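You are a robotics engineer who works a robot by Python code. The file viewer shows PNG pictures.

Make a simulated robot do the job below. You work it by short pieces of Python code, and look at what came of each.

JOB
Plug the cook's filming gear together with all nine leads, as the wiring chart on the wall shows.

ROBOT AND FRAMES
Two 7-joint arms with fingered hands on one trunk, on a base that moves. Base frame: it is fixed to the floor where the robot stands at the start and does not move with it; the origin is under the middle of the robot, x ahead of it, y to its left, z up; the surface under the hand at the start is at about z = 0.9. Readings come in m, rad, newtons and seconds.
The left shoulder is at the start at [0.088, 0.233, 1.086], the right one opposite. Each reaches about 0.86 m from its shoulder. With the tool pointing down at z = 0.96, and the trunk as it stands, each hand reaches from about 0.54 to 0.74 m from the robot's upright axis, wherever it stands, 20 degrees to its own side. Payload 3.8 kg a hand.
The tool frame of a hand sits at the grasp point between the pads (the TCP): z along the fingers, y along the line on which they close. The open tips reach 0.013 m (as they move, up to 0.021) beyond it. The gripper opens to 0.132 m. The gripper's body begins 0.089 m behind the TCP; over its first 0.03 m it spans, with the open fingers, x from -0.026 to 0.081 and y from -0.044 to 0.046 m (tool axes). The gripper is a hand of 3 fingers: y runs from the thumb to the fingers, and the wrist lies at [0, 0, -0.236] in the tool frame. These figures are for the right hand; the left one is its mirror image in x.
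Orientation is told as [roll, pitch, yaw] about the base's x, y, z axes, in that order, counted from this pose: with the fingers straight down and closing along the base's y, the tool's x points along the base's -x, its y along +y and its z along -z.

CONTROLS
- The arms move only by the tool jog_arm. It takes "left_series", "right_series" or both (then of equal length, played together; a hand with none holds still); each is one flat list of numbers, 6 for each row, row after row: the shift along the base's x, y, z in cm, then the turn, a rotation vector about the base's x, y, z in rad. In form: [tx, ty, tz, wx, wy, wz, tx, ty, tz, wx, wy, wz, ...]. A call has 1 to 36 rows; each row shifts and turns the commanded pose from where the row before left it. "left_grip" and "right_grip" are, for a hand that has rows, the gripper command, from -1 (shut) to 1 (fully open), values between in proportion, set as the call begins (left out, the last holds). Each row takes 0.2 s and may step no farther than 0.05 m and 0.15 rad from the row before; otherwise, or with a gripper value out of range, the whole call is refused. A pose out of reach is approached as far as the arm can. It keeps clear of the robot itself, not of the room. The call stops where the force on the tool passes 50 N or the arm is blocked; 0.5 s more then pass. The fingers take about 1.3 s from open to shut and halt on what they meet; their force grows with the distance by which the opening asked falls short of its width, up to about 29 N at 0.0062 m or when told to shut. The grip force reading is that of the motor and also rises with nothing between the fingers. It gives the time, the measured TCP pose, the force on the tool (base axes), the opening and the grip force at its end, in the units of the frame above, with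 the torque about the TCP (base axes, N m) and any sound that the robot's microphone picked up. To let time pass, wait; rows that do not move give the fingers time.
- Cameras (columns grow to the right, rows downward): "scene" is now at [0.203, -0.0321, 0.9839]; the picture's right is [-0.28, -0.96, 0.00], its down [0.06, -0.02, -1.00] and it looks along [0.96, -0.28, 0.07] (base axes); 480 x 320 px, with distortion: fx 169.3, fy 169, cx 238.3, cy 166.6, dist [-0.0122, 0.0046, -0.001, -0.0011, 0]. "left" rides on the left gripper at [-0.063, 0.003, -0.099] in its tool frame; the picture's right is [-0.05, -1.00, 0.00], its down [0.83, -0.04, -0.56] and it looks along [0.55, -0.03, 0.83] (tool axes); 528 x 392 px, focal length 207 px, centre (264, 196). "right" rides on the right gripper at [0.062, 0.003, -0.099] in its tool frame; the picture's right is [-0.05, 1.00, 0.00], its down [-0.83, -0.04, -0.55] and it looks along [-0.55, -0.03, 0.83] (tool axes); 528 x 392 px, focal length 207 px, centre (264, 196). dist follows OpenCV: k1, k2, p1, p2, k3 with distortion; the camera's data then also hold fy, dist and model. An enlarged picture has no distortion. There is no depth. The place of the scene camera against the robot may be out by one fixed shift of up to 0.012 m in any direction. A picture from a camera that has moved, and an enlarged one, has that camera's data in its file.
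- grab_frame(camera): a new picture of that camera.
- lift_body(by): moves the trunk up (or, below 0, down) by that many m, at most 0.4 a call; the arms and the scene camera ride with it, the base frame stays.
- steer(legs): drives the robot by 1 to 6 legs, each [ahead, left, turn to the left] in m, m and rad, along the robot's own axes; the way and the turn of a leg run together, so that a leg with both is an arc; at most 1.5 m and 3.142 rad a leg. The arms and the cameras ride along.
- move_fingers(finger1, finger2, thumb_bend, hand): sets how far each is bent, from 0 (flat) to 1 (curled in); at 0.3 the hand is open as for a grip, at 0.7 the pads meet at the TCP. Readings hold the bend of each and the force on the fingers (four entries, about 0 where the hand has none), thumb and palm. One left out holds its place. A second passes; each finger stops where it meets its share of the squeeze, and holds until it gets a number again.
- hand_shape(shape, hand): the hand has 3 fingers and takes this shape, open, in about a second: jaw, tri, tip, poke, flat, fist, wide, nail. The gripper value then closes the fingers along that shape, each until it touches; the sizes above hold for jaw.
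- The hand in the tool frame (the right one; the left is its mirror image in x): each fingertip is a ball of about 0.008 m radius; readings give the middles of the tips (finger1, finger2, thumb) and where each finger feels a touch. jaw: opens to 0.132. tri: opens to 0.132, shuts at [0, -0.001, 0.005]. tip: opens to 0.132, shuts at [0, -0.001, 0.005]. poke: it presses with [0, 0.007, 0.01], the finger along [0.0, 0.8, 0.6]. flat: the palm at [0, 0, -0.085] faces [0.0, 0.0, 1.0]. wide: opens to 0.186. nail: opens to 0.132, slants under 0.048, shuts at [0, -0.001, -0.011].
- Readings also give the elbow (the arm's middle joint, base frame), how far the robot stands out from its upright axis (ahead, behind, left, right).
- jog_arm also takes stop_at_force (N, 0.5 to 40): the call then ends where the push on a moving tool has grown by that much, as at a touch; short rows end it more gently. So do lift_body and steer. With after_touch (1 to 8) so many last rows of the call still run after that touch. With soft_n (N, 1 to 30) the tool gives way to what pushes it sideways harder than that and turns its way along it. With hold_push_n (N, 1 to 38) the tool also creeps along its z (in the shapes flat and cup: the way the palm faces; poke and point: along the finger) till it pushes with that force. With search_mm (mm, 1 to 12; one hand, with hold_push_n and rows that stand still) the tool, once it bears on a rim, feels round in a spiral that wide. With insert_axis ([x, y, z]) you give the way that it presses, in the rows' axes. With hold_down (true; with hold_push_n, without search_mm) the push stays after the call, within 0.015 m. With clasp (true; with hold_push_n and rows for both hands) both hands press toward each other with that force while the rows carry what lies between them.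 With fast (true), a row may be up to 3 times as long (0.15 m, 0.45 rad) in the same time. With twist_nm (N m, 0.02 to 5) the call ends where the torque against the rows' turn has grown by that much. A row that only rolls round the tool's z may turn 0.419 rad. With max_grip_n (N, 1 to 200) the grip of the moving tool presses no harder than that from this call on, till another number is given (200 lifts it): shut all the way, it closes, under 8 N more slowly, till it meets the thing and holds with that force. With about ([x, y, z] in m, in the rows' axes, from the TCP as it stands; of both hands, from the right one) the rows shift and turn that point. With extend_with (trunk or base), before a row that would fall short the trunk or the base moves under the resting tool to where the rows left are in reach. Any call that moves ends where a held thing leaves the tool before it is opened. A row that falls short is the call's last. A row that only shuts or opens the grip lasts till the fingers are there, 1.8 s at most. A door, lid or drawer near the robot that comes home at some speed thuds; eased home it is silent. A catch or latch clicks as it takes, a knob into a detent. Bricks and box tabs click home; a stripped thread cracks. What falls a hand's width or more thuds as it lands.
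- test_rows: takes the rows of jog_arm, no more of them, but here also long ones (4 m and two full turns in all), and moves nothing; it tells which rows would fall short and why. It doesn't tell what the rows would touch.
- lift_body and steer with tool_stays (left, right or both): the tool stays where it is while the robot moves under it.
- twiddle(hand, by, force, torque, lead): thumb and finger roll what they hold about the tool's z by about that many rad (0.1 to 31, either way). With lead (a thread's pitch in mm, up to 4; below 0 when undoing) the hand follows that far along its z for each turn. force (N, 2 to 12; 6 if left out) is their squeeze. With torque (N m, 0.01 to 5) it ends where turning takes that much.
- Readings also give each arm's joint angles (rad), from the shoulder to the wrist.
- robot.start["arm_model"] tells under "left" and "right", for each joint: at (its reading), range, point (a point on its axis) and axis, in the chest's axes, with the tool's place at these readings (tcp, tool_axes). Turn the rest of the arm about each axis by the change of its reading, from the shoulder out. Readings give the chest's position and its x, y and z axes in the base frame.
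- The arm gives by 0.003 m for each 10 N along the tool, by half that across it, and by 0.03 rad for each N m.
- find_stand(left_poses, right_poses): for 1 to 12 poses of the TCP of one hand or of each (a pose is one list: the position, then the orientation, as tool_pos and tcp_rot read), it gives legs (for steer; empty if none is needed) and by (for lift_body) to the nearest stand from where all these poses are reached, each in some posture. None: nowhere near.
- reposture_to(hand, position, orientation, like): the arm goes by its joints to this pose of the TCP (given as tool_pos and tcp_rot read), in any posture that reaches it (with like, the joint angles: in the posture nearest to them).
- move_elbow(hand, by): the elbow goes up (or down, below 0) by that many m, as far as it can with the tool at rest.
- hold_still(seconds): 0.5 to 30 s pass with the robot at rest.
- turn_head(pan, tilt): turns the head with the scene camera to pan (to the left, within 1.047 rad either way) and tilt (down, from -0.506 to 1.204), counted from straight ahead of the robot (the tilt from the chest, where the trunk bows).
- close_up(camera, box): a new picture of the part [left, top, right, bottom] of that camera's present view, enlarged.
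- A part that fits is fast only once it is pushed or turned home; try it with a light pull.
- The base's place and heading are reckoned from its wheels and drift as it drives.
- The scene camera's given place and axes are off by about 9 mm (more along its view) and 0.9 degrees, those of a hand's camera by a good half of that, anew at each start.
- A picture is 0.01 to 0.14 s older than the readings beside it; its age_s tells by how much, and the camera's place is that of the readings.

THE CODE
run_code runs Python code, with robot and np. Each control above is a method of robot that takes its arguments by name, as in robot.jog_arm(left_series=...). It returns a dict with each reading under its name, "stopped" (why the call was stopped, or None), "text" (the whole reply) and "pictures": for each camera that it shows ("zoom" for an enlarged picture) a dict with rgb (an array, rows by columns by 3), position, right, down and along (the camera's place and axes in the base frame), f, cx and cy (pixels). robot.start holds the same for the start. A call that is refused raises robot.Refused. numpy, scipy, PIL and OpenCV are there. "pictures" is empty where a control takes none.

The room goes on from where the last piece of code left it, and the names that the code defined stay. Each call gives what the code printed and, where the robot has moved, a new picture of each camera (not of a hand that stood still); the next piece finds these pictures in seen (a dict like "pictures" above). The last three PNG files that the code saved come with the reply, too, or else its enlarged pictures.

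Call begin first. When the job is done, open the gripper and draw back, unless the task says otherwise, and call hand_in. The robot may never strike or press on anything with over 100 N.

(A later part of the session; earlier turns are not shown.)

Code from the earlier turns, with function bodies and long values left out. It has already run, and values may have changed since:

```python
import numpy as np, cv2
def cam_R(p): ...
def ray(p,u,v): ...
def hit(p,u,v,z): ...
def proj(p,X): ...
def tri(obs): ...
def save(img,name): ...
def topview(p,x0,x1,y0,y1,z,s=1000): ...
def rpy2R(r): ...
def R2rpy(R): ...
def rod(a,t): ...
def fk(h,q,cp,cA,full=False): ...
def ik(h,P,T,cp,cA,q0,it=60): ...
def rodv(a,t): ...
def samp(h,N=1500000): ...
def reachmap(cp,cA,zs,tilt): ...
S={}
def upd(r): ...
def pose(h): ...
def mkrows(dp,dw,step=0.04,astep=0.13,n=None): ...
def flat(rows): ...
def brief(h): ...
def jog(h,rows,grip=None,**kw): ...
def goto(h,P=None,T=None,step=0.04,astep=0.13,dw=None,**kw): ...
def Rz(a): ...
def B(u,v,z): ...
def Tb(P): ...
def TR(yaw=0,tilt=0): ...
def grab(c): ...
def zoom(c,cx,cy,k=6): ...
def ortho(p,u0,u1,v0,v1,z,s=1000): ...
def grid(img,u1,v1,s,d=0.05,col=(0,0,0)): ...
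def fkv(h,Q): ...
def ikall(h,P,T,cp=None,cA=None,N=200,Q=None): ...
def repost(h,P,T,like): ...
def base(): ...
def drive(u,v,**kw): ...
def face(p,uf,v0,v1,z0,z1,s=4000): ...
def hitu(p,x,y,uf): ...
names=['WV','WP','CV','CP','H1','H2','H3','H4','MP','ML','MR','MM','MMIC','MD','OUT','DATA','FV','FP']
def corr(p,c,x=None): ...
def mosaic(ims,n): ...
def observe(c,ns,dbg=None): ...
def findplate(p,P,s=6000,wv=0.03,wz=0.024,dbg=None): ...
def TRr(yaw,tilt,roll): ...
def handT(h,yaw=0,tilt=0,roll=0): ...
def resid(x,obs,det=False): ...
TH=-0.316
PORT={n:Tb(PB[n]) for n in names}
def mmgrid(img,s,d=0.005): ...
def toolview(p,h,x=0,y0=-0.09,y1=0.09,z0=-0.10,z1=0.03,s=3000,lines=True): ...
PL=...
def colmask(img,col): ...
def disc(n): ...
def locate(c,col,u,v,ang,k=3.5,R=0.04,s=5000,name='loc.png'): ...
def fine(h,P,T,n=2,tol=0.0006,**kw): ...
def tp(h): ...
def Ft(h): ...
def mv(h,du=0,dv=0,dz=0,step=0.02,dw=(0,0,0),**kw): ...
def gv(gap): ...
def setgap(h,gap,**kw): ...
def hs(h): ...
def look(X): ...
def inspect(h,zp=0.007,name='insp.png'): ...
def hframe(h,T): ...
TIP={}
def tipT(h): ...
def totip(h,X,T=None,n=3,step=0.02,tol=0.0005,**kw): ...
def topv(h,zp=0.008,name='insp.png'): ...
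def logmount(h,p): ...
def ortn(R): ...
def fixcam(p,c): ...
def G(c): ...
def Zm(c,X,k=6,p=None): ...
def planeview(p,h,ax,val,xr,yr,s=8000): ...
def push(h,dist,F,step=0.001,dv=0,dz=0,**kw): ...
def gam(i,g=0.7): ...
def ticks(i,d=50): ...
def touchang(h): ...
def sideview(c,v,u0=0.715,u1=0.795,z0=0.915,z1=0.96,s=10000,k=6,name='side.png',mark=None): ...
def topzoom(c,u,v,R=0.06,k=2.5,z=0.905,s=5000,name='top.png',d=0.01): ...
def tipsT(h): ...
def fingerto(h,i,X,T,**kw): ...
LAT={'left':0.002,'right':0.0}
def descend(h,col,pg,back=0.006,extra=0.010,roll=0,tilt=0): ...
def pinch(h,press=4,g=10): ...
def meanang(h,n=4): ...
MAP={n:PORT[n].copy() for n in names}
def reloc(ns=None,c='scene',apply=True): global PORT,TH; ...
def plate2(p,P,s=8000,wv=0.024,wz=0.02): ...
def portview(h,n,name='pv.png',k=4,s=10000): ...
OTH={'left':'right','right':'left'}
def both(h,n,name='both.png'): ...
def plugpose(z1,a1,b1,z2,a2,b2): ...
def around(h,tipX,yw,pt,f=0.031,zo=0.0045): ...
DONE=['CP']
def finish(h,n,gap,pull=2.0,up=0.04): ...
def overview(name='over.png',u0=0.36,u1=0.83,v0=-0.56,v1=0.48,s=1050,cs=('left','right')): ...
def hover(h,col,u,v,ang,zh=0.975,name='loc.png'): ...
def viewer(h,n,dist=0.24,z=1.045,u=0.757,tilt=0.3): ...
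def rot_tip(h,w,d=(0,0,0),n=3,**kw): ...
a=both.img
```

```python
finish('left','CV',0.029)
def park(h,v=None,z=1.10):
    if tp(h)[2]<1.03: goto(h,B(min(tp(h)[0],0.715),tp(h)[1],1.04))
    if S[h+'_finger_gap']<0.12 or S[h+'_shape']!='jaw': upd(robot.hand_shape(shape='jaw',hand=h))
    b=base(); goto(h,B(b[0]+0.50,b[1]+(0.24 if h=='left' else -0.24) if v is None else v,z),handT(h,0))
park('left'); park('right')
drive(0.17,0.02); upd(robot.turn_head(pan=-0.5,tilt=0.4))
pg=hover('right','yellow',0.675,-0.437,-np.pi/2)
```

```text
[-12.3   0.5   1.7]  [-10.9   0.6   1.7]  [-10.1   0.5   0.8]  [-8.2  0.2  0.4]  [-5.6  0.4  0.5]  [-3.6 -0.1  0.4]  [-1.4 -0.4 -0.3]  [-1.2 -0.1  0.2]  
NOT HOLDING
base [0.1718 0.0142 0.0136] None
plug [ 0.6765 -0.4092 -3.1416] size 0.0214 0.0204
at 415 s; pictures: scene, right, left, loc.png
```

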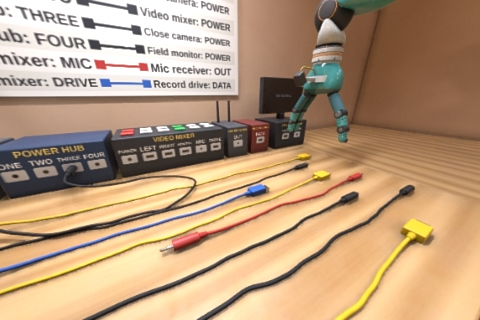

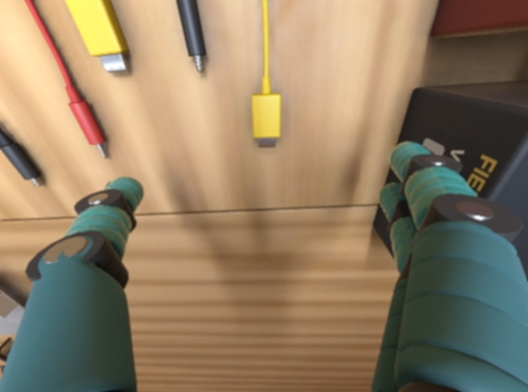

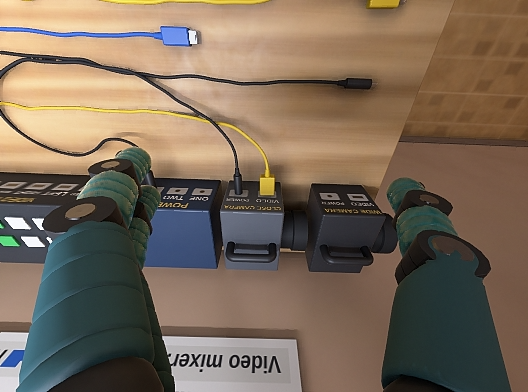

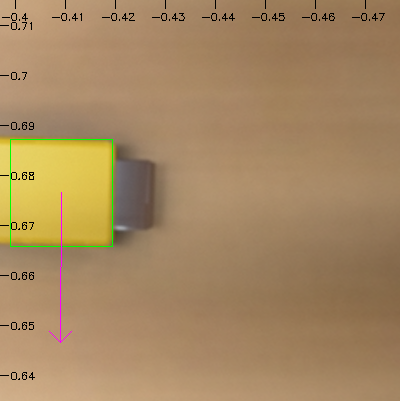

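```python
class Bad(Exception): pass
def finish(h,n,gap,pull=2.0,up=0.04):
    f=Ft(h)
    for i in range(16):
        r=jog(h,mkrows(B(-0.002 if f[0]<-7 else -0.0008,0,0),[0,0,0],n=1)+[[0]*6]*2); f=Tb(r[h+'_mean force']); print(f[0].round(1),r.get('heard') or '',end=' ')
        if f[0]>pull: break
    print(f.round(1)); 
    if f[0]<=pull: raise Bad('not holding')
    mv(h,0.0007,0,0)
    if gap is None: return
    setgap(h,gap); hs(h)
    if max(S[h+'_finger forces'])>1.0: raise Bad('fingers still touch')
    r=jog(h,mkrows(B(-0.003,0,up),[0,0,0],step=0.004),stop_at_force=4)
    if r['stopped'] or r.get('heard'): raise Bad(str(r['stopped'])+str(r.get('heard')))
    upd(robot.hold_still(seconds=0.5)); both(h,n); DONE.append(n)
def park(h,v=None,z=1.10):
    if max(S[h+'_finger forces'])>1.0: raise Bad('holding something')
    if tp(h)[2]<1.03: goto(h,B(min(tp(h)[0],0.715),tp(h)[1],1.04))
    if S[h+'_finger_gap']<0.12 or S[h+'_shape']!='jaw': upd(robot.hand_shape(shape='jaw',hand=h))
    b=base(); goto(h,B(b[0]+0.50,b[1]+(0.24 if h=='left' else -0.24) if v is None else v,z),handT(h,0))
goto('left',B(0.757,0.15,1.06),handT('left',np.pi/2,0.0)); upd(robot.hold_still(seconds=0.5)); brief('left')
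a=sideview('left',0.2585,u0=0.72,u1=0.80,name=None,k=4)
z=Zm('left',B(0.77,0.25,0.94),2.2); save(gam(z['rgb'][::-1,::-1]),'b.png'); save(a,'a.png')
```

```text
left p [ 0.7656 -0.0896  1.0611] rot [0.0, 0.002, -1.885] F [0.1, -0.2, -0.4] gap 0.1313 q [2.021, 0.663, -1.813, 0.96, 2.128, -1.468, 0.595] stop None
at 418 s; pictures: scene, left, b.png, a.png
```

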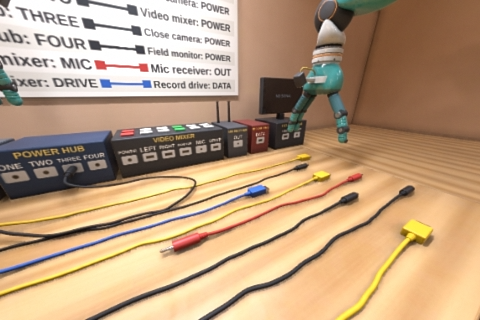

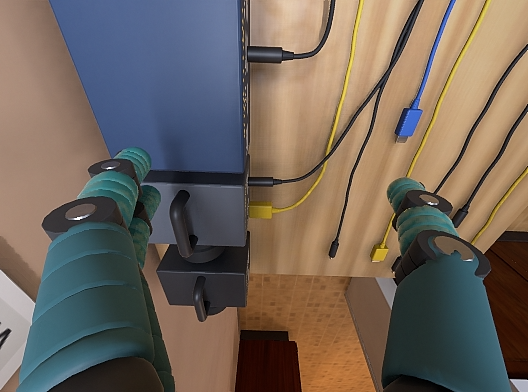

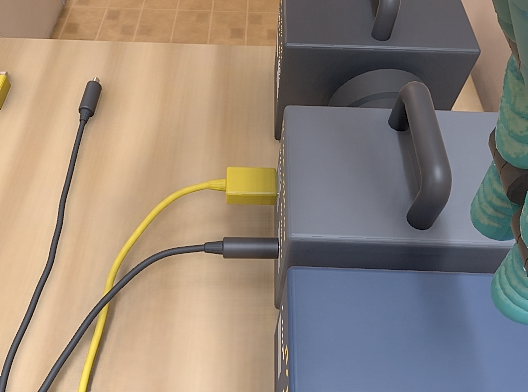

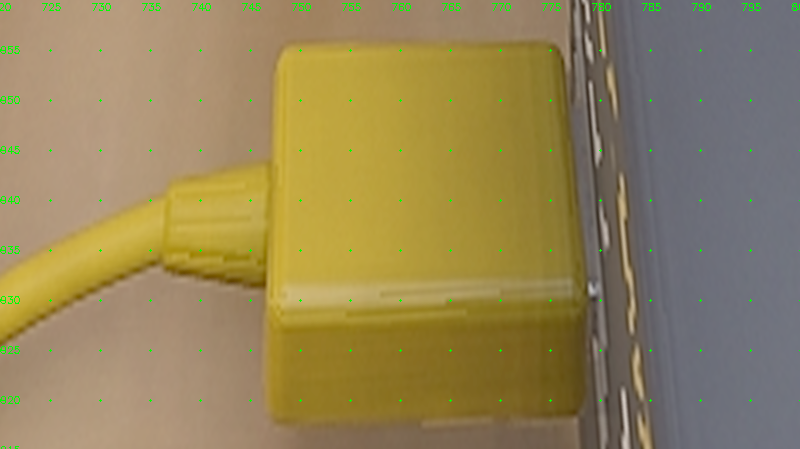

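```python
for n in names: MAP[n]=np.array([0.7797,MAP[n][1],0.9397])
def reloc2(hs_=('left','right'),angle=True):
    global TH,PORT
    pts=[]
    for h in hs_:
        p=G(h); cand=sorted([n for n in names if n not in DONE],key=lambda n:abs(proj(p,B(*PORT[n]))[0]-264))[:4]
        for n in cand:
            uv=proj(p,B(*PORT[n]))
            if not(150<uv[0]<375 and 20<uv[1]<370): continue
            z=Zm(h,B(*PORT[n]),5,p); r=findplate(z,PORT[n])
            if r is None: continue
            pts.append((n,Tb(hit(z,*proj(z,B(*r[0])),0.9397))))
    if not pts: print('reloc2: nothing'); return
    M=np.array([MAP[n] for n,_ in pts]); X=np.array([x for _,x in pts]); a=0
    if angle and np.ptp(M[:,1])>0.25: a=-np.polyfit(X[:,1],X[:,0],1)[0]
    X=X@Rz(a); TH+=a; off=np.median(X-M,0); PORT={n:MAP[n]+off for n in names}
    print('reloc2',[n for n,_ in pts],'dTH %.4f'%a,'off',off,'res',np.abs(X-M-off).max().round(4),'base',base())
goto('left',B(0.69,0.2,1.06),handT('left',0)); goto('right',B(0.68,-0.28,1.04),handT('right',0)); upd(robot.hold_still(seconds=0.5)); reloc2()
def regrip(h,n,col,tilt=0.0,f=0.0225,extra=0.008):
    T=handT(h,0,tilt); TIP[h]=dict(o=np.array([f+PL[col]['tip'],LAT[h],0.0045]),T=T); X=PORT[n]+[PL[col]['tip']-0.0005,0,0]
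    setgap(h,PL[col]['w']+extra); totip(h,X+[-0.004,0,0.035],n=1); totip(h,X+[-0.002,0,0.02],n=2,stop_at_force=3)
    return topv(h,0.0245)
regrip('left','CV','yellow',tilt=0.1,f=0.021)
```

```text
reloc2 ['H1', 'H2', 'OUT', 'DATA', 'MD'] dTH 0.0067 off [ 0.0008 -0.0044  0.    ] res 0.0006 base [0.1719 0.0129 0.0069]
at 431 s; pictures: scene, right, left, insp.png
```

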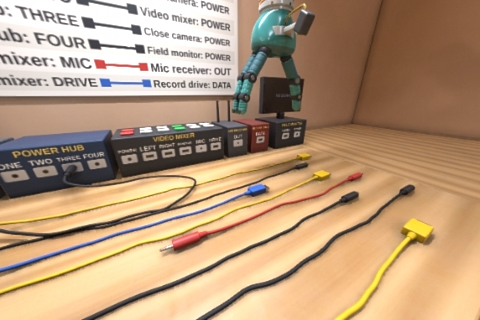

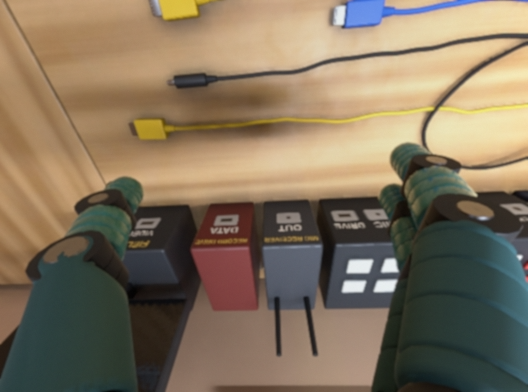

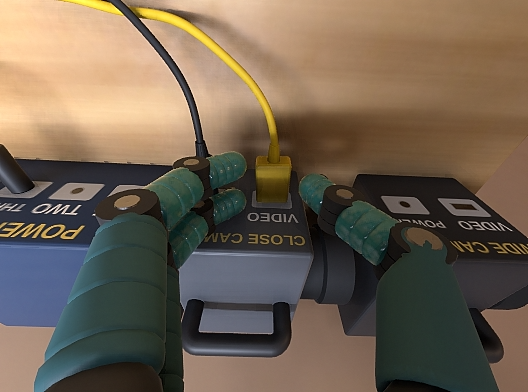

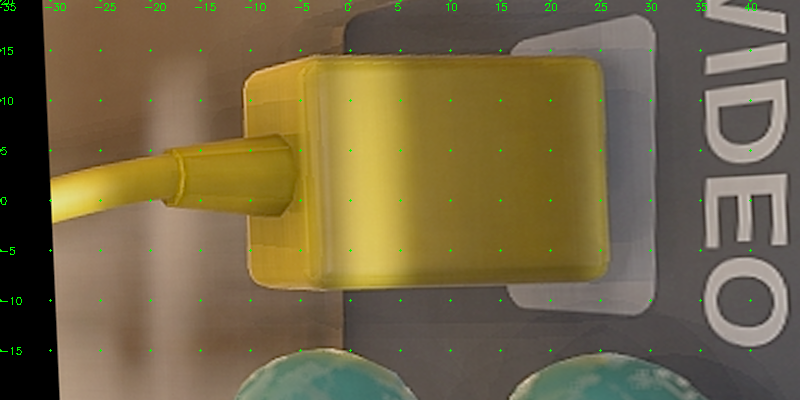

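```python
totip('left',PORT['CV']+[0.007,0.001,0],n=2,stop_at_force=3); hs('left')
r=jog('left',[[0]*6],grip=-1,max_grip_n=18); hs('left'); print(touchang('left'))
r=push('left',0.006,14); print(Tb(S['left_moment']))
_both=both
def both(h,n,name='both.png'):
    o=OTH[h]
    if abs(tp(o)[0]-0.757)>0.03 or abs(np.dot(Tb(hframe(o,pose(o)[1])[:,0]),[0,1,0]))<0.8:
        d=portview(h,n,name); both.img=portview.img; return d
    d=portview(h,n,None); P=PORT[n]
    b=sideview(o,P[1],u0=P[0]-0.065,u1=P[0]+0.008,z0=P[2]-0.018,z1=P[2]+0.017,mark=tipT(h),name=None)
    both.img=mosaic([b,portview.img],2)[:,:b.shape[1]+portview.img.shape[1]]
    if name: save(both.img,name)
    return d
finish('left','CV',0.029)
```

```text
left tcp [0.7578 0.2508 0.9403] F [-1.2  1.4  3.3] gap 0.0283 grip 0.2 ff [0.1, 4.0, 0.0, 0.0, 0.1, 0.0] tips [[-0.012, 0.0222, 0.0046], [0.0117, 0.0213, 0.0053], [-0.0003, -0.0237, 0.0036]] None
left tcp [0.7594 0.2501 0.94  ] F [-0.7 -1.2 -0.1] gap 0.0161 grip 12.5 ff [8.0, 10.1, 0.0, 0.0, 15.3, 0.1] tips [[-0.0115, 0.0165, 0.0051], [0.0123, 0.0158, 0.0047], [0.0007, -0.0155, 0.0046]] None
[-7.0, 7.0, -6.0]
moved [ 1.8  2.5 -0.8] F [-11.6  -2.4  -0.2] gap 0.0173  []
[-0.0337  0.0732 -0.09  ]
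-8.2  -3.3  -2.6  -1.1  -0.5  1.4  4.5  [ 4.5 -1.3 -0.2]
left tcp [0.7585 0.2525 0.9402] F [0.4 0.4 1.7] gap 0.0265 grip 0.1 ff [0.1, 1.3, 0.0, 0.1, 0.0, 0.0] tips [[-0.0112, 0.0208, 0.0046], [0.012, 0.021, 0.0043], [0.0001, -0.0208, 0.0034]] None
Traceback (most recent call last):
  File "code77", line 15, in <module>
    finish('left','CV',0.029)
    ~~~~~~^^^^^^^^^^^^^^^^^^^
  File "code75", line 13, in finish
    if max(S[h+'_finger forces'])>1.0: raise Bad('fingers still touch')
                                       ^^^^^^^^^^^^^^^^^^^^^^^^^^^^^^^^
Bad: fingers still touch
at 443 s; pictures: scene, left
```

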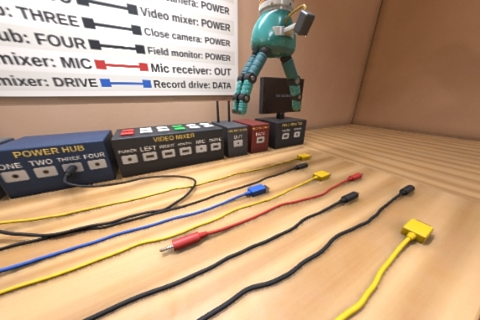

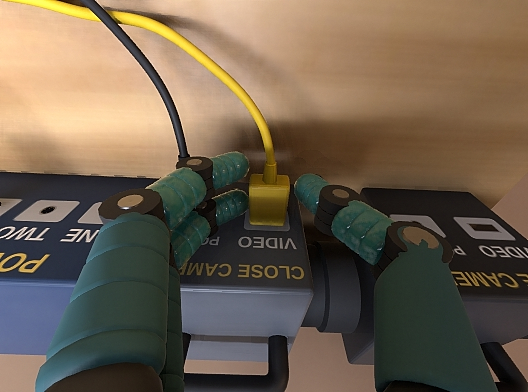

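```python
r=jog('left',mkrows(B(-0.003,0,0.04),[0,0,0],step=0.004),stop_at_force=5); print(r['stopped'],r.get('heard')); DONE.append('CV')
park('left')
pg=hover('right','yellow',0.679,-0.407,-np.pi/2)
descend('right','yellow',pg,back=0.003); a=topv('right',0.008)
```

```text
None None
plug [ 0.674  -0.4078 -1.6092] size 0.036 0.0217
touch z 0.9148 True err [-0.0015 -0.0012]
right tcp [ 0.674  -0.4061  0.9148] F [0.5 0.1 0.7] gap 0.031 grip 0.0 ff [0.0, 0.0, 0.0, 0.1, 0.3, 0.0] tips [[0.0116, 0.0242, 0.0052], [-0.0116, 0.0231, 0.0047], [0.0003, -0.0241, 0.0037]] stopped in row 11 (right hand): the force on the tool changed by as much as was asked; the commanded pose now lies on the row's line, as far along as the tool got
at 460 s; pictures: scene, right, left, loc.png, insp.png
```

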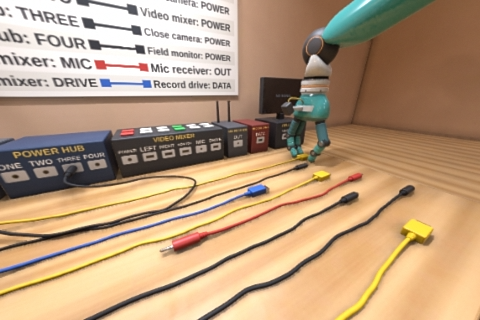

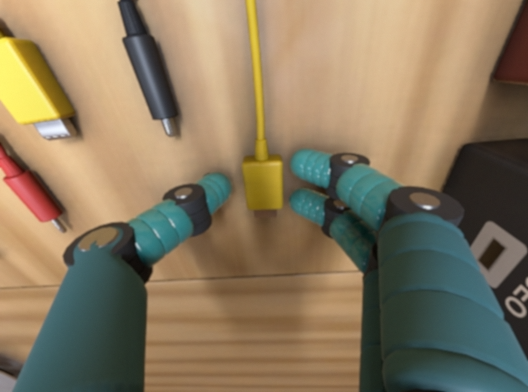

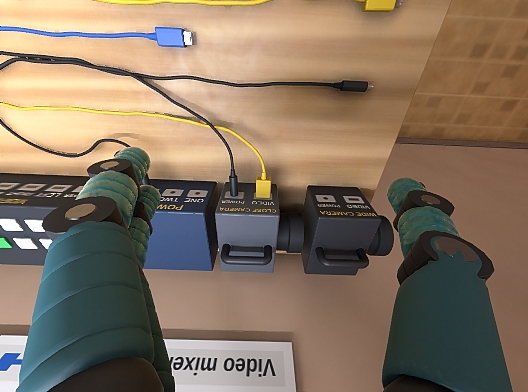

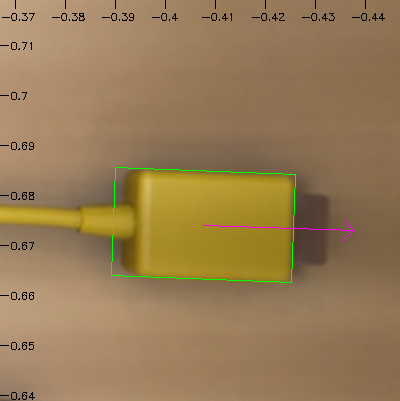

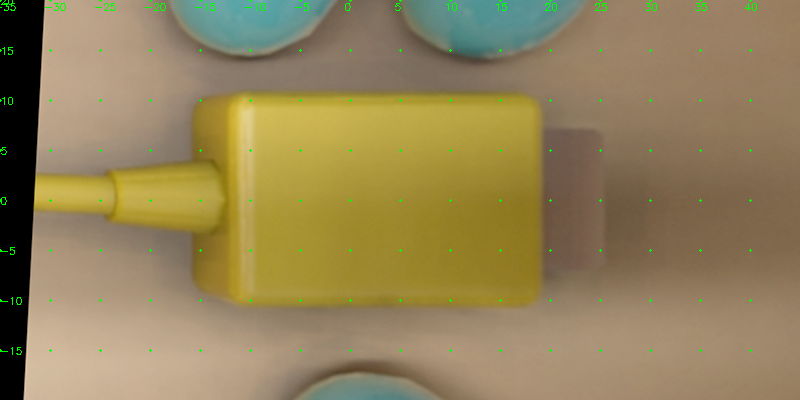

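```python
def hmove(h,f=0,l=0,z=0,**kw): return mv(h,*Tb(hframe(h,pose(h)[1])@np.array([f,l,z])),**kw)
hmove('right',-0.002,0.001,-0.0005)
pinch('right',3,12)
mv('right',dz=0.035,step=0.008); r=jog('right',[[0]*6],grip=-1,max_grip_n=16); print(meanang('right',2)); hs('right'); a=topv('right',0.008)
goto('right',B(0.70,-0.37,0.965),handT('right',-0.6),step=0.015,astep=0.08)
goto('right',B(0.715,-0.30,0.97),handT('right',0.4),step=0.015,astep=0.08)
goto('right',B(0.71,-0.15,0.97),handT('right',0.9),step=0.015,astep=0.08); hs('right')
zs,zh=inspect('right',0.008)
```

```text
pressed [ 0.6753 -0.4054  0.914 ] [-1.2 -1.2  4.2]
right tcp [ 0.6769 -0.4022  0.9141] F [-0.5  0.2  1.4] gap 0.0187 grip 12.0 ff [3.1, 2.1, 0.1, 0.0, 5.6, 0.0] tips [[0.0114, 0.0165, 0.0053], [-0.012, 0.0174, 0.0054], [0.0001, -0.0169, 0.0037]] None
[12.0, -2.0, 26.0]
[2. 4. 2.]
right tcp [ 0.6753 -0.4053  0.9475] F [-0.3  0.1 -0.4] gap 0.0173 grip 15.9 ff [7.2, 7.2, 0.0, 0.0, 14.3, 0.1] tips [[0.0114, 0.0165, 0.0053], [-0.0119, 0.0165, 0.005], [-0.0005, -0.0171, 0.0039]] None
right tcp [ 0.7085 -0.149   0.9697] F [-0.4 -0.   0. ] gap 0.0173 grip 15.5 ff [7.1, 7.2, 0.0, 0.0, 14.2, 0.0] tips [[0.0114, 0.0165, 0.0053], [-0.0119, 0.0165, 0.005], [-0.0005, -0.0171, 0.0039]] None
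at 476 s; pictures: scene, right, insp.png
```

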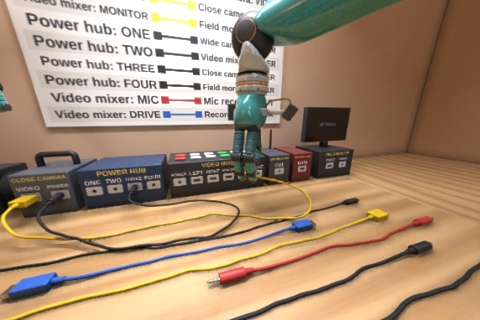

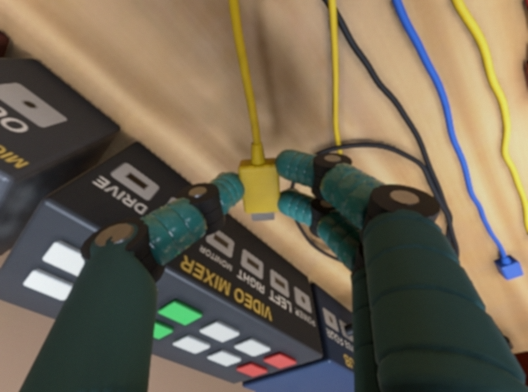

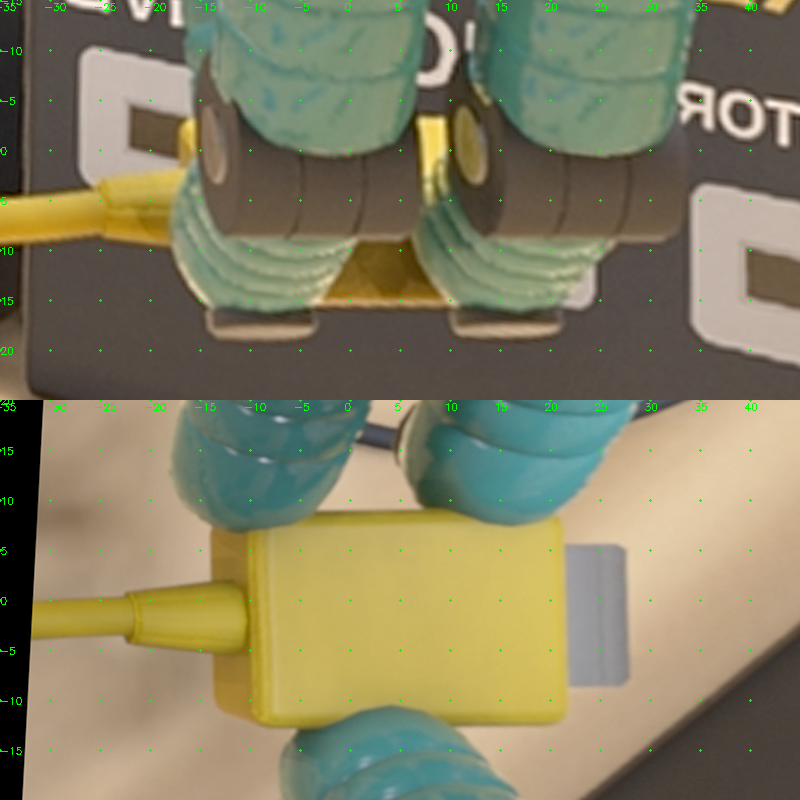

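```python
TIP['right']=dict(o=np.array([0.027,-0.0015,0.0075]),T=handT('right',0.0,0.0))
goto('right',B(0.72,-0.10,0.965),handT('right',0.3),step=0.015,astep=0.08)
totip('right',PORT['MR']+[-0.02,0,0.006],n=1,step=0.01,astep=0.08)
viewer('left','MR',0.25)
totip('right',PORT['MR']+[-0.005,0,0],n=2,stop_at_force=3); upd(robot.hold_still(seconds=0.5)); hs('right'); d=both('right','MR')
```

```text
right tcp [ 0.7489 -0.0842  0.9481] F [-0.  -0.3  0.1] gap 0.0172 grip 15.8 ff [7.8, 7.2, 0.0, 0.0, 15.0, 0.0] tips [[0.0118, 0.015, 0.005], [-0.0121, 0.016, 0.0041], [-0.0005, -0.0171, 0.0039]] None
plate [ 0.7805 -0.0843  0.9399] w 0.0275 hole-tip mm [ 4.9  1.5 -0.4]
at 486 s; pictures: scene, right, left, both.png
```

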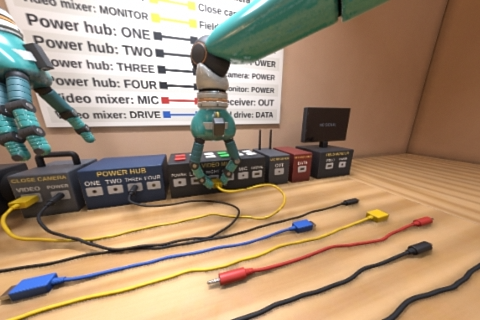

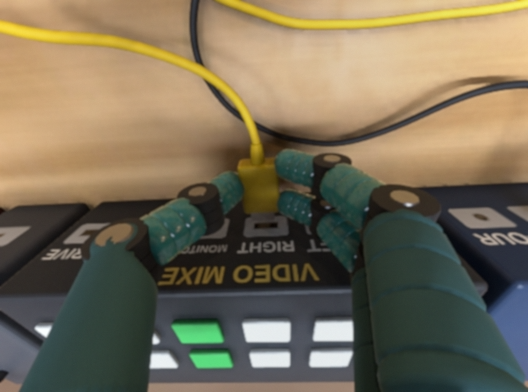

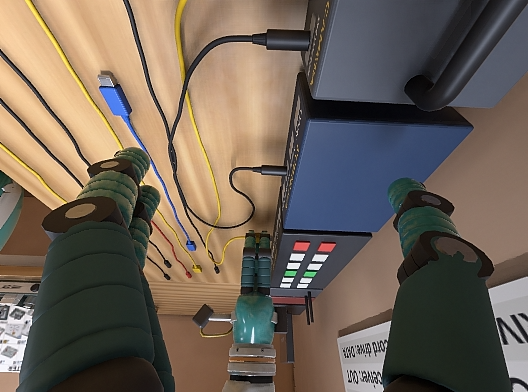

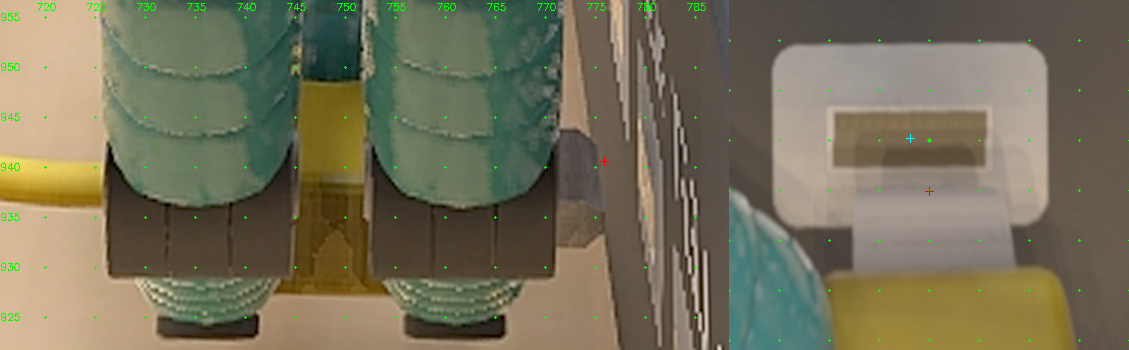

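```python
TIP['right']['o']=np.array([0.027,-0.0018,0.0087])
def align(h,n,gap=0.0025,tol=0.0005,it=4):
    for i in range(it):
        upd(robot.hold_still(seconds=0.5)); d=portview(h,n,None)
        if d is None: raise Bad('no plate')
        e=d-[gap,0,0]
        if abs(e[1])<tol and abs(e[2])<tol+0.0002 and abs(e[0])<0.002: return d
        if np.linalg.norm(e)>0.008: raise Bad('far off')
        r=mv(h,*e,stop_at_force=3)
        if r['stopped']: print('touch while aligning'); return None
    return d
align('right','MR',0.003); both('right','MR',None); a=both.img
r=push('right',0.010,7); both('right','MR',None); save(np.vstack([a,both.img]),'both.png'); hs('right')
```

```text
plate [ 0.7805 -0.0842  0.9399] w 0.0276 hole-tip mm [4.9 1.7 0.7]
plate [ 0.7805 -0.085   0.9397] w 0.0275 hole-tip mm [ 2.3 -0.1 -0.6]
plate [ 0.7805 -0.085   0.9397] w 0.0275 hole-tip mm [ 2.3 -0.1 -0.6]
moved [5.1 0.7 1.2] F [-2.   0.5 -1. ] gap 0.0172 stopped in row 10 (right hand): the force on the tool change []
plate [ 0.7805 -0.0848  0.9386] w 0.027 hole-tip mm [-2.6 -0.5 -1.5]
right tcp [ 0.7561 -0.0826  0.9494] F [-2.   0.5 -1. ] gap 0.0172 grip 16.3 ff [7.7, 6.8, 0.0, 0.0, 14.6, 0.0] tips [[0.0118, 0.015, 0.005], [-0.0121, 0.016, 0.0041], [-0.0005, -0.0171, 0.0039]] stopped in row 10 (right hand): the force on the tool changed by as much as was asked; the commanded pose now lies on the row's line, as far along as the tool got
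at 491 s; pictures: scene, right, both.png
```

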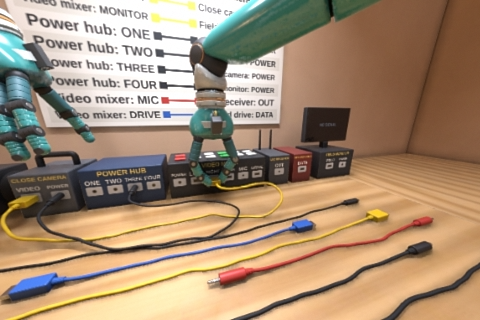

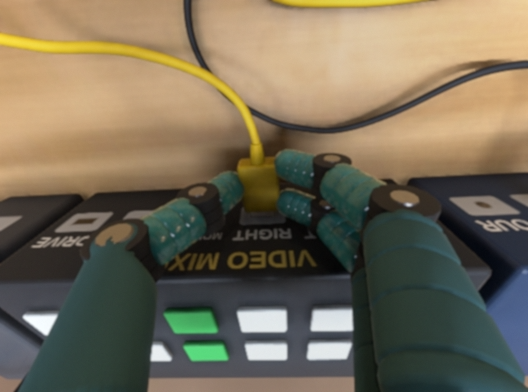

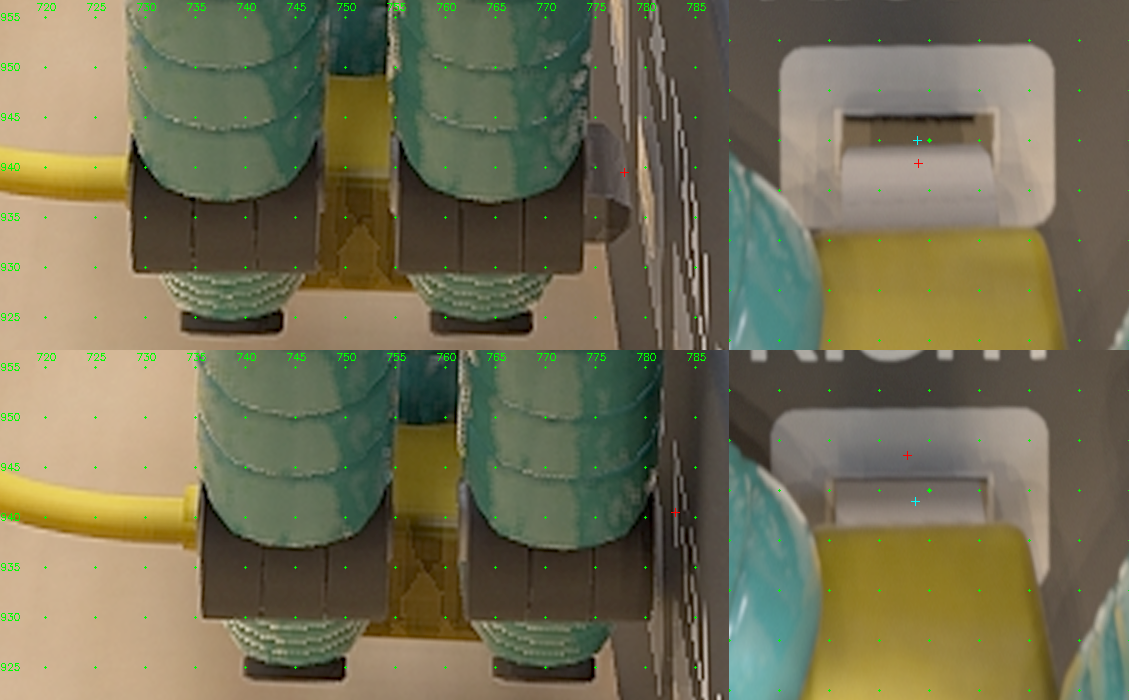

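```python
mv('right',-0.0005,0,-0.0005)
setgap('right',0.026); hs('right'); both('right','MR',None); a=both.img
jog('right',mkrows(B(-0.004,0,-0.003),B(0,-0.08,0),n=4),stop_at_force=3); upd(robot.hold_still(seconds=0.5)); hs('right')
both('right','MR',None); save(np.vstack([a,both.img]),'both.png'); topv('right',0.0045)
```

```text
right tcp [ 0.7562 -0.0823  0.9496] F [ 0.2 -0.8 -0.1] gap 0.0229 grip 0.1 ff [0.0, 0.0, 0.1, 0.0, 0.2, 0.0] tips [[0.0117, 0.0191, 0.0047], [-0.0115, 0.0193, 0.005], [-0.0001, -0.0211, 0.0044]] None
plate [ 0.7805 -0.0848  0.9387] w 0.0278 hole-tip mm [-2.9 -0.2 -2.1]
right tcp [ 0.7514 -0.0825  0.9463] F [ 0.5  0.3 -0.4] gap 0.0228 grip 0.0 ff [0.1, 0.0, 0.0, 0.0, 0.1, 0.0] tips [[0.0117, 0.0191, 0.0047], [-0.0115, 0.0193, 0.005], [-0.0001, -0.0211, 0.0044]] None
plate [ 0.7805 -0.0847  0.9392] w 0.0275 hole-tip mm [ 1.4  0.5 -0.5]
at 494 s; pictures: scene, right, both.png, insp.png
```

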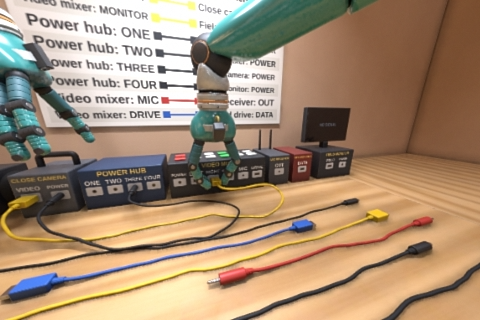

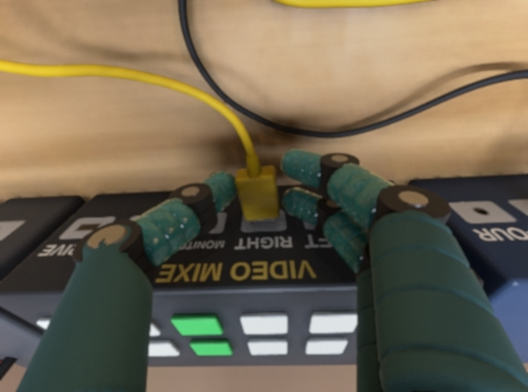

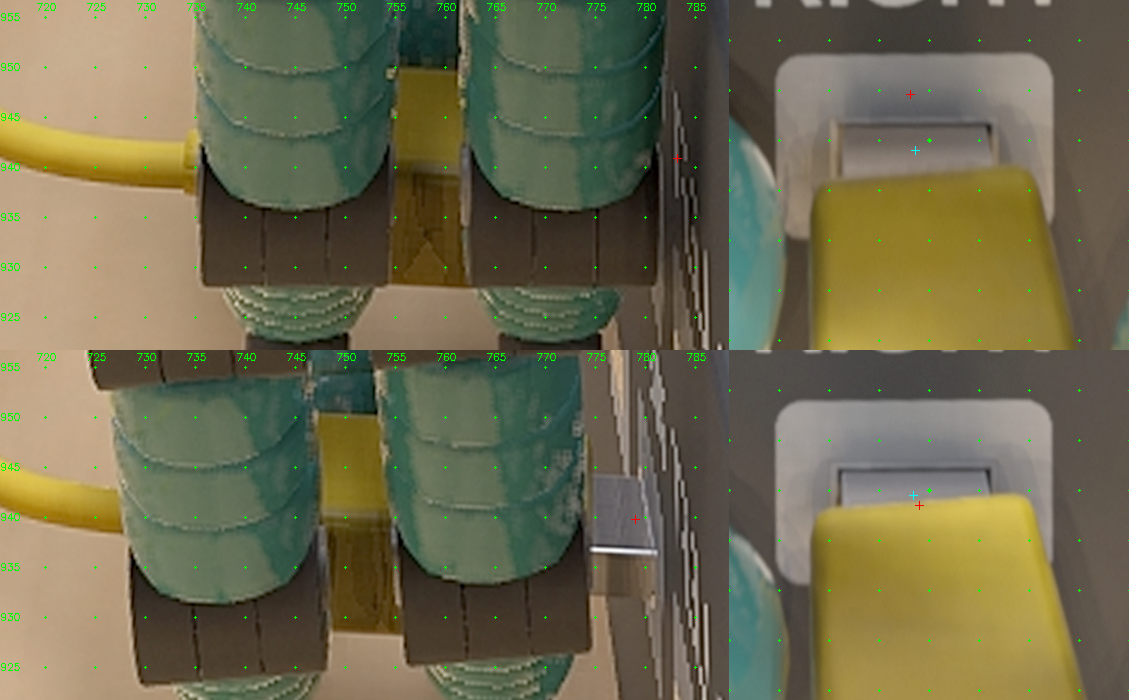

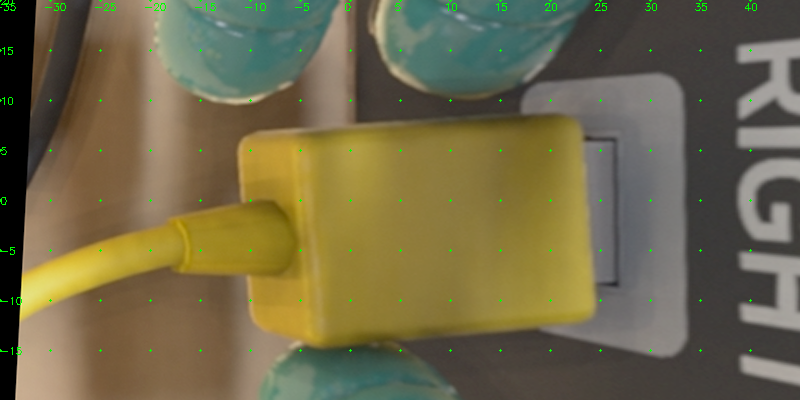

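```python
r=jog('right',[[0]*6],grip=-1,max_grip_n=20); hs('right'); print(touchang('right'))
r=push('right',0.012,19); both('right','MR'); hs('right'); print(Tb(S['right_moment']))
```

```text
right tcp [ 0.751  -0.0823  0.9459] F [-0.7 -0.2  0.7] gap 0.0176 grip 20.5 ff [7.7, 8.7, 0.0, 0.0, 17.0, 0.0] tips [[0.0114, 0.0146, 0.0036], [-0.0116, 0.0155, 0.0052], [0.0001, -0.0162, 0.0031]] None
[16.0, -9.0, 7.0]
moved [ 6.6 -0.2 -0.8] F [-14.   -1.3  -0.5] gap 0.0175  ['heard: snap']
no plate; map-tip mm [-4.3 -1.7  0.6]
right tcp [ 0.7576 -0.0825  0.9451] F [-14.   -1.3  -0.5] gap 0.0175 grip 20.4 ff [10.6, 9.3, 0.0, 0.0, 19.7, 0.1] tips [[0.0121, 0.0158, 0.0037], [-0.0116, 0.0155, 0.0052], [-0.0009, -0.0168, 0.0039]] None
[0.0235 0.0914 0.02  ]
at 498 s; pictures: scene, right, both.png
```

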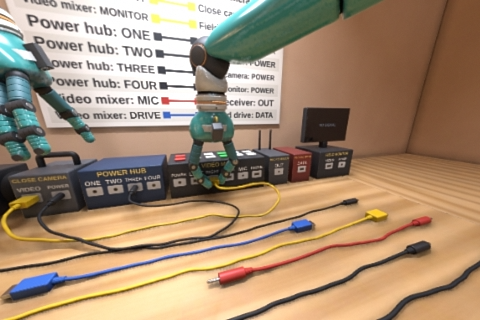

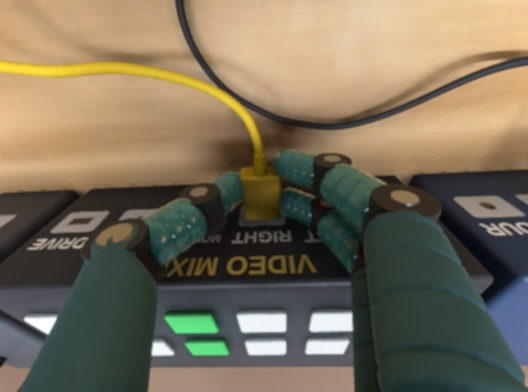

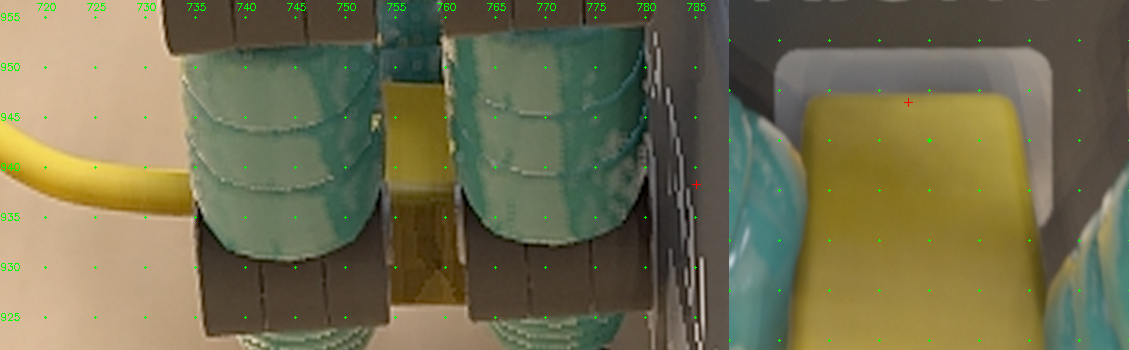

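```python
finish('right','MR',0.029)
park('right'); 
goto('left',B(0.68,0.25,1.08),handT('left',0)); upd(robot.turn_head(pan=0.7,tilt=0.45))
pg=hover('left','black',0.632,0.357,np.pi/2)
topzoom('left',0.59,0.33,0.07,1.5,s=3500)
```

```text
-12.2  -8.3  -3.7  -2.0  -2.0  0.3  0.7  2.0  4.5  [ 4.5 -0.4 -0.1]
right tcp [ 0.755  -0.0818  0.9465] F [0.7 0.3 0. ] gap 0.0286 grip 0.0 ff [0.0, 0.1, 0.0, 0.0, 0.0, 0.0] tips [[0.0112, 0.0211, 0.0042], [-0.0121, 0.0221, 0.0052], [0.0, -0.023, 0.0042]] None
plate [ 0.7805 -0.0851  0.9346] w 0.0274 hole-tip mm [  1.4  -0.1 -43.5]
plug [0.6346 0.3566 1.5708] size 0.0356 0.0108
at 521 s; pictures: scene, right, left, both.png, loc.png, top.png
```

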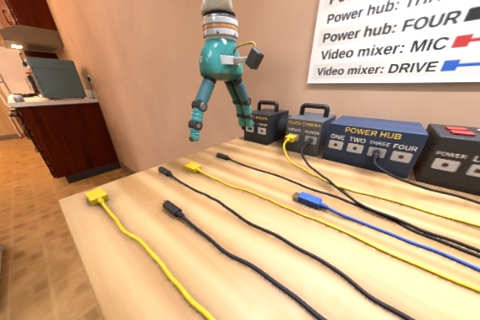

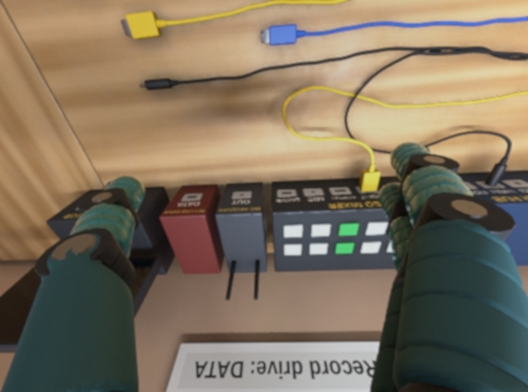

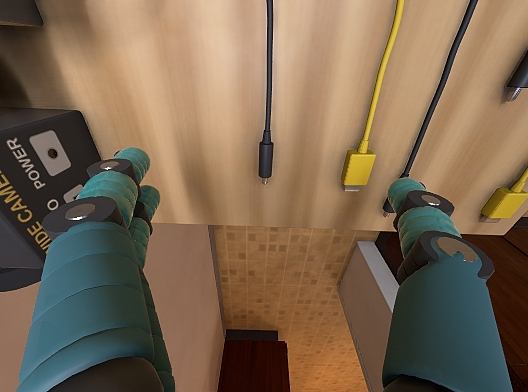

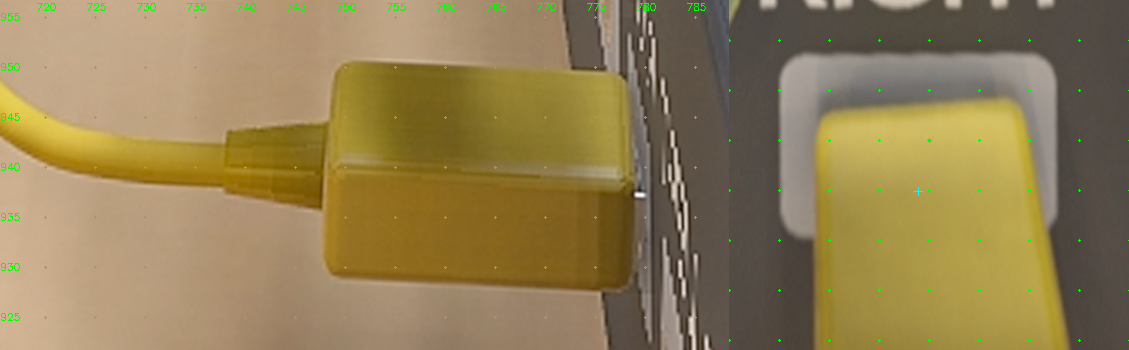

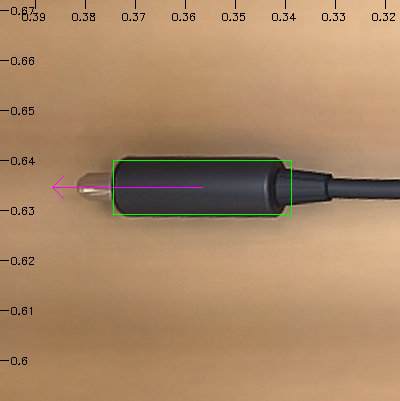

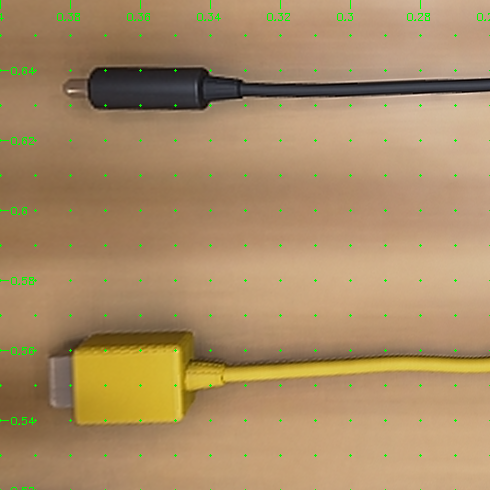

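```python
descend('left','black',pg,back=0.006); pinch('left',4,10)
mv('left',dz=0.02,step=0.008); print(meanang('left',2)); hs('left')
goto('left',B(0.5535,0.295,0.94),handT('left',1.60),step=0.012)
fine('left',B(0.5535,0.295,0.926),handT('left',1.60),n=1); upd(robot.hold_still(seconds=0.5)); hs('left')
def topw(h,zp,name='insp.png'):
    P,T=pose(h); zh=Zm(h,P+T[:,2]*0.01,2.2)
    img=planeview(zh,h,'top',zp,(-0.04,0.06),(-0.02,0.02),8000)
    if name: save(img,name)
    return img
save(np.vstack([topw('left',0.008),topw('left',tp('left')[2]-0.902)]),'insp.png')
```

```text
touch z 0.9153 True err [0.0002 0.0012]
left tcp [0.6368 0.3518 0.9153] F [0.1 0.9 0.2] gap 0.0225 grip 0.1 ff [0.1, 0.1, 0.1, 0.1, 0.1, 0.0] tips [[-0.0125, 0.0193, 0.005], [0.012, 0.0195, 0.0057], [0.0, -0.0194, 0.0029]] stopped in row 11 (left hand): the force on the tool changed by as much as was asked; the commanded pose now lies on the row's line, as far along as the tool got
pressed [0.637  0.3518 0.9151] [-0.8  0.1  5.3]
left tcp [0.6366 0.3515 0.9154] F [-1.  -0.   3.3] gap 0.0068 grip 9.6 ff [1.5, 2.4, 0.0, 0.0, 5.5, 0.1] tips [[-0.0129, 0.0112, 0.0049], [0.0124, 0.0105, 0.0047], [0.0005, -0.0128, 0.0037]] None
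[20.0, 33.0, 63.0]
[20.  5. 22.]
left tcp [0.6358 0.3495 0.934 ] F [-0.5 -0.6  0.3] gap 0.0084 grip 7.0 ff [2.8, 2.6, 0.0, 0.0, 5.2, 0.1] tips [[-0.0119, 0.0095, 0.0048], [0.0124, 0.01, 0.0053], [0.0005, -0.0128, 0.0037]] None
left tcp [0.5523 0.2952 0.9261] F [0.2 1.  0. ] gap 0.0085 grip 7.3 ff [2.8, 2.5, 0.0, 0.0, 5.0, 0.1] tips [[-0.0119, 0.0095, 0.0048], [0.0124, 0.01, 0.0053], [0.0005, -0.0128, 0.0037]] None
at 537 s; pictures: scene, left, insp.png
```

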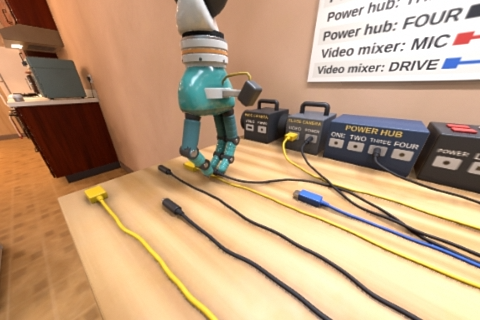

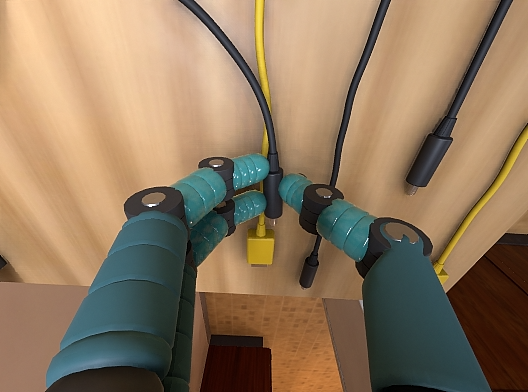

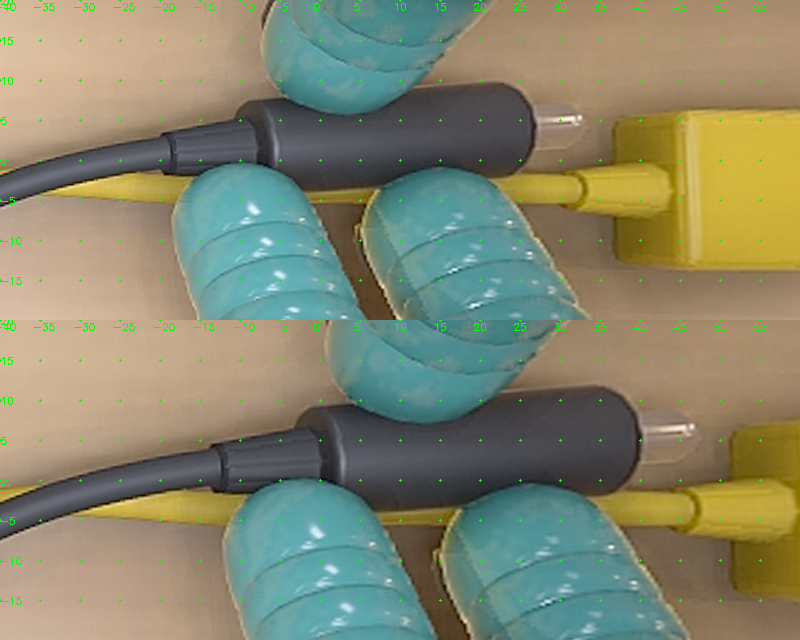

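```python
h='left'
Hf=hframe(h,pose(h)[1]); jog(h,mkrows(Hf@np.array([-0.002,-0.0064,0.003]),[0,0,-0.06],n=3)); upd(robot.hold_still(seconds=0.5))
a=topw(h,tp(h)[2]-0.902,None)
r=jog(h,mkrows([0,0,-0.0075],[0,0,0],step=0.001),stop_at_force=1.5); hs(h)
b=topw(h,0.008,None); save(np.vstack([a,b]),'insp.png')
```

```text
left tcp [0.5595 0.2946 0.9184] F [ 0.1 -0.1  0.3] gap 0.0084 grip 7.0 ff [3.4, 2.7, 0.1, 0.0, 5.2, 0.0] tips [[-0.0119, 0.0095, 0.0048], [0.0124, 0.01, 0.0053], [-0.0009, -0.0119, 0.003]] stopped in row 8 (left hand): the force on the tool changed by as much as was asked; the commanded pose now lies on the row's line, as far along as the tool got
at 540 s; pictures: scene, left, insp.png
```

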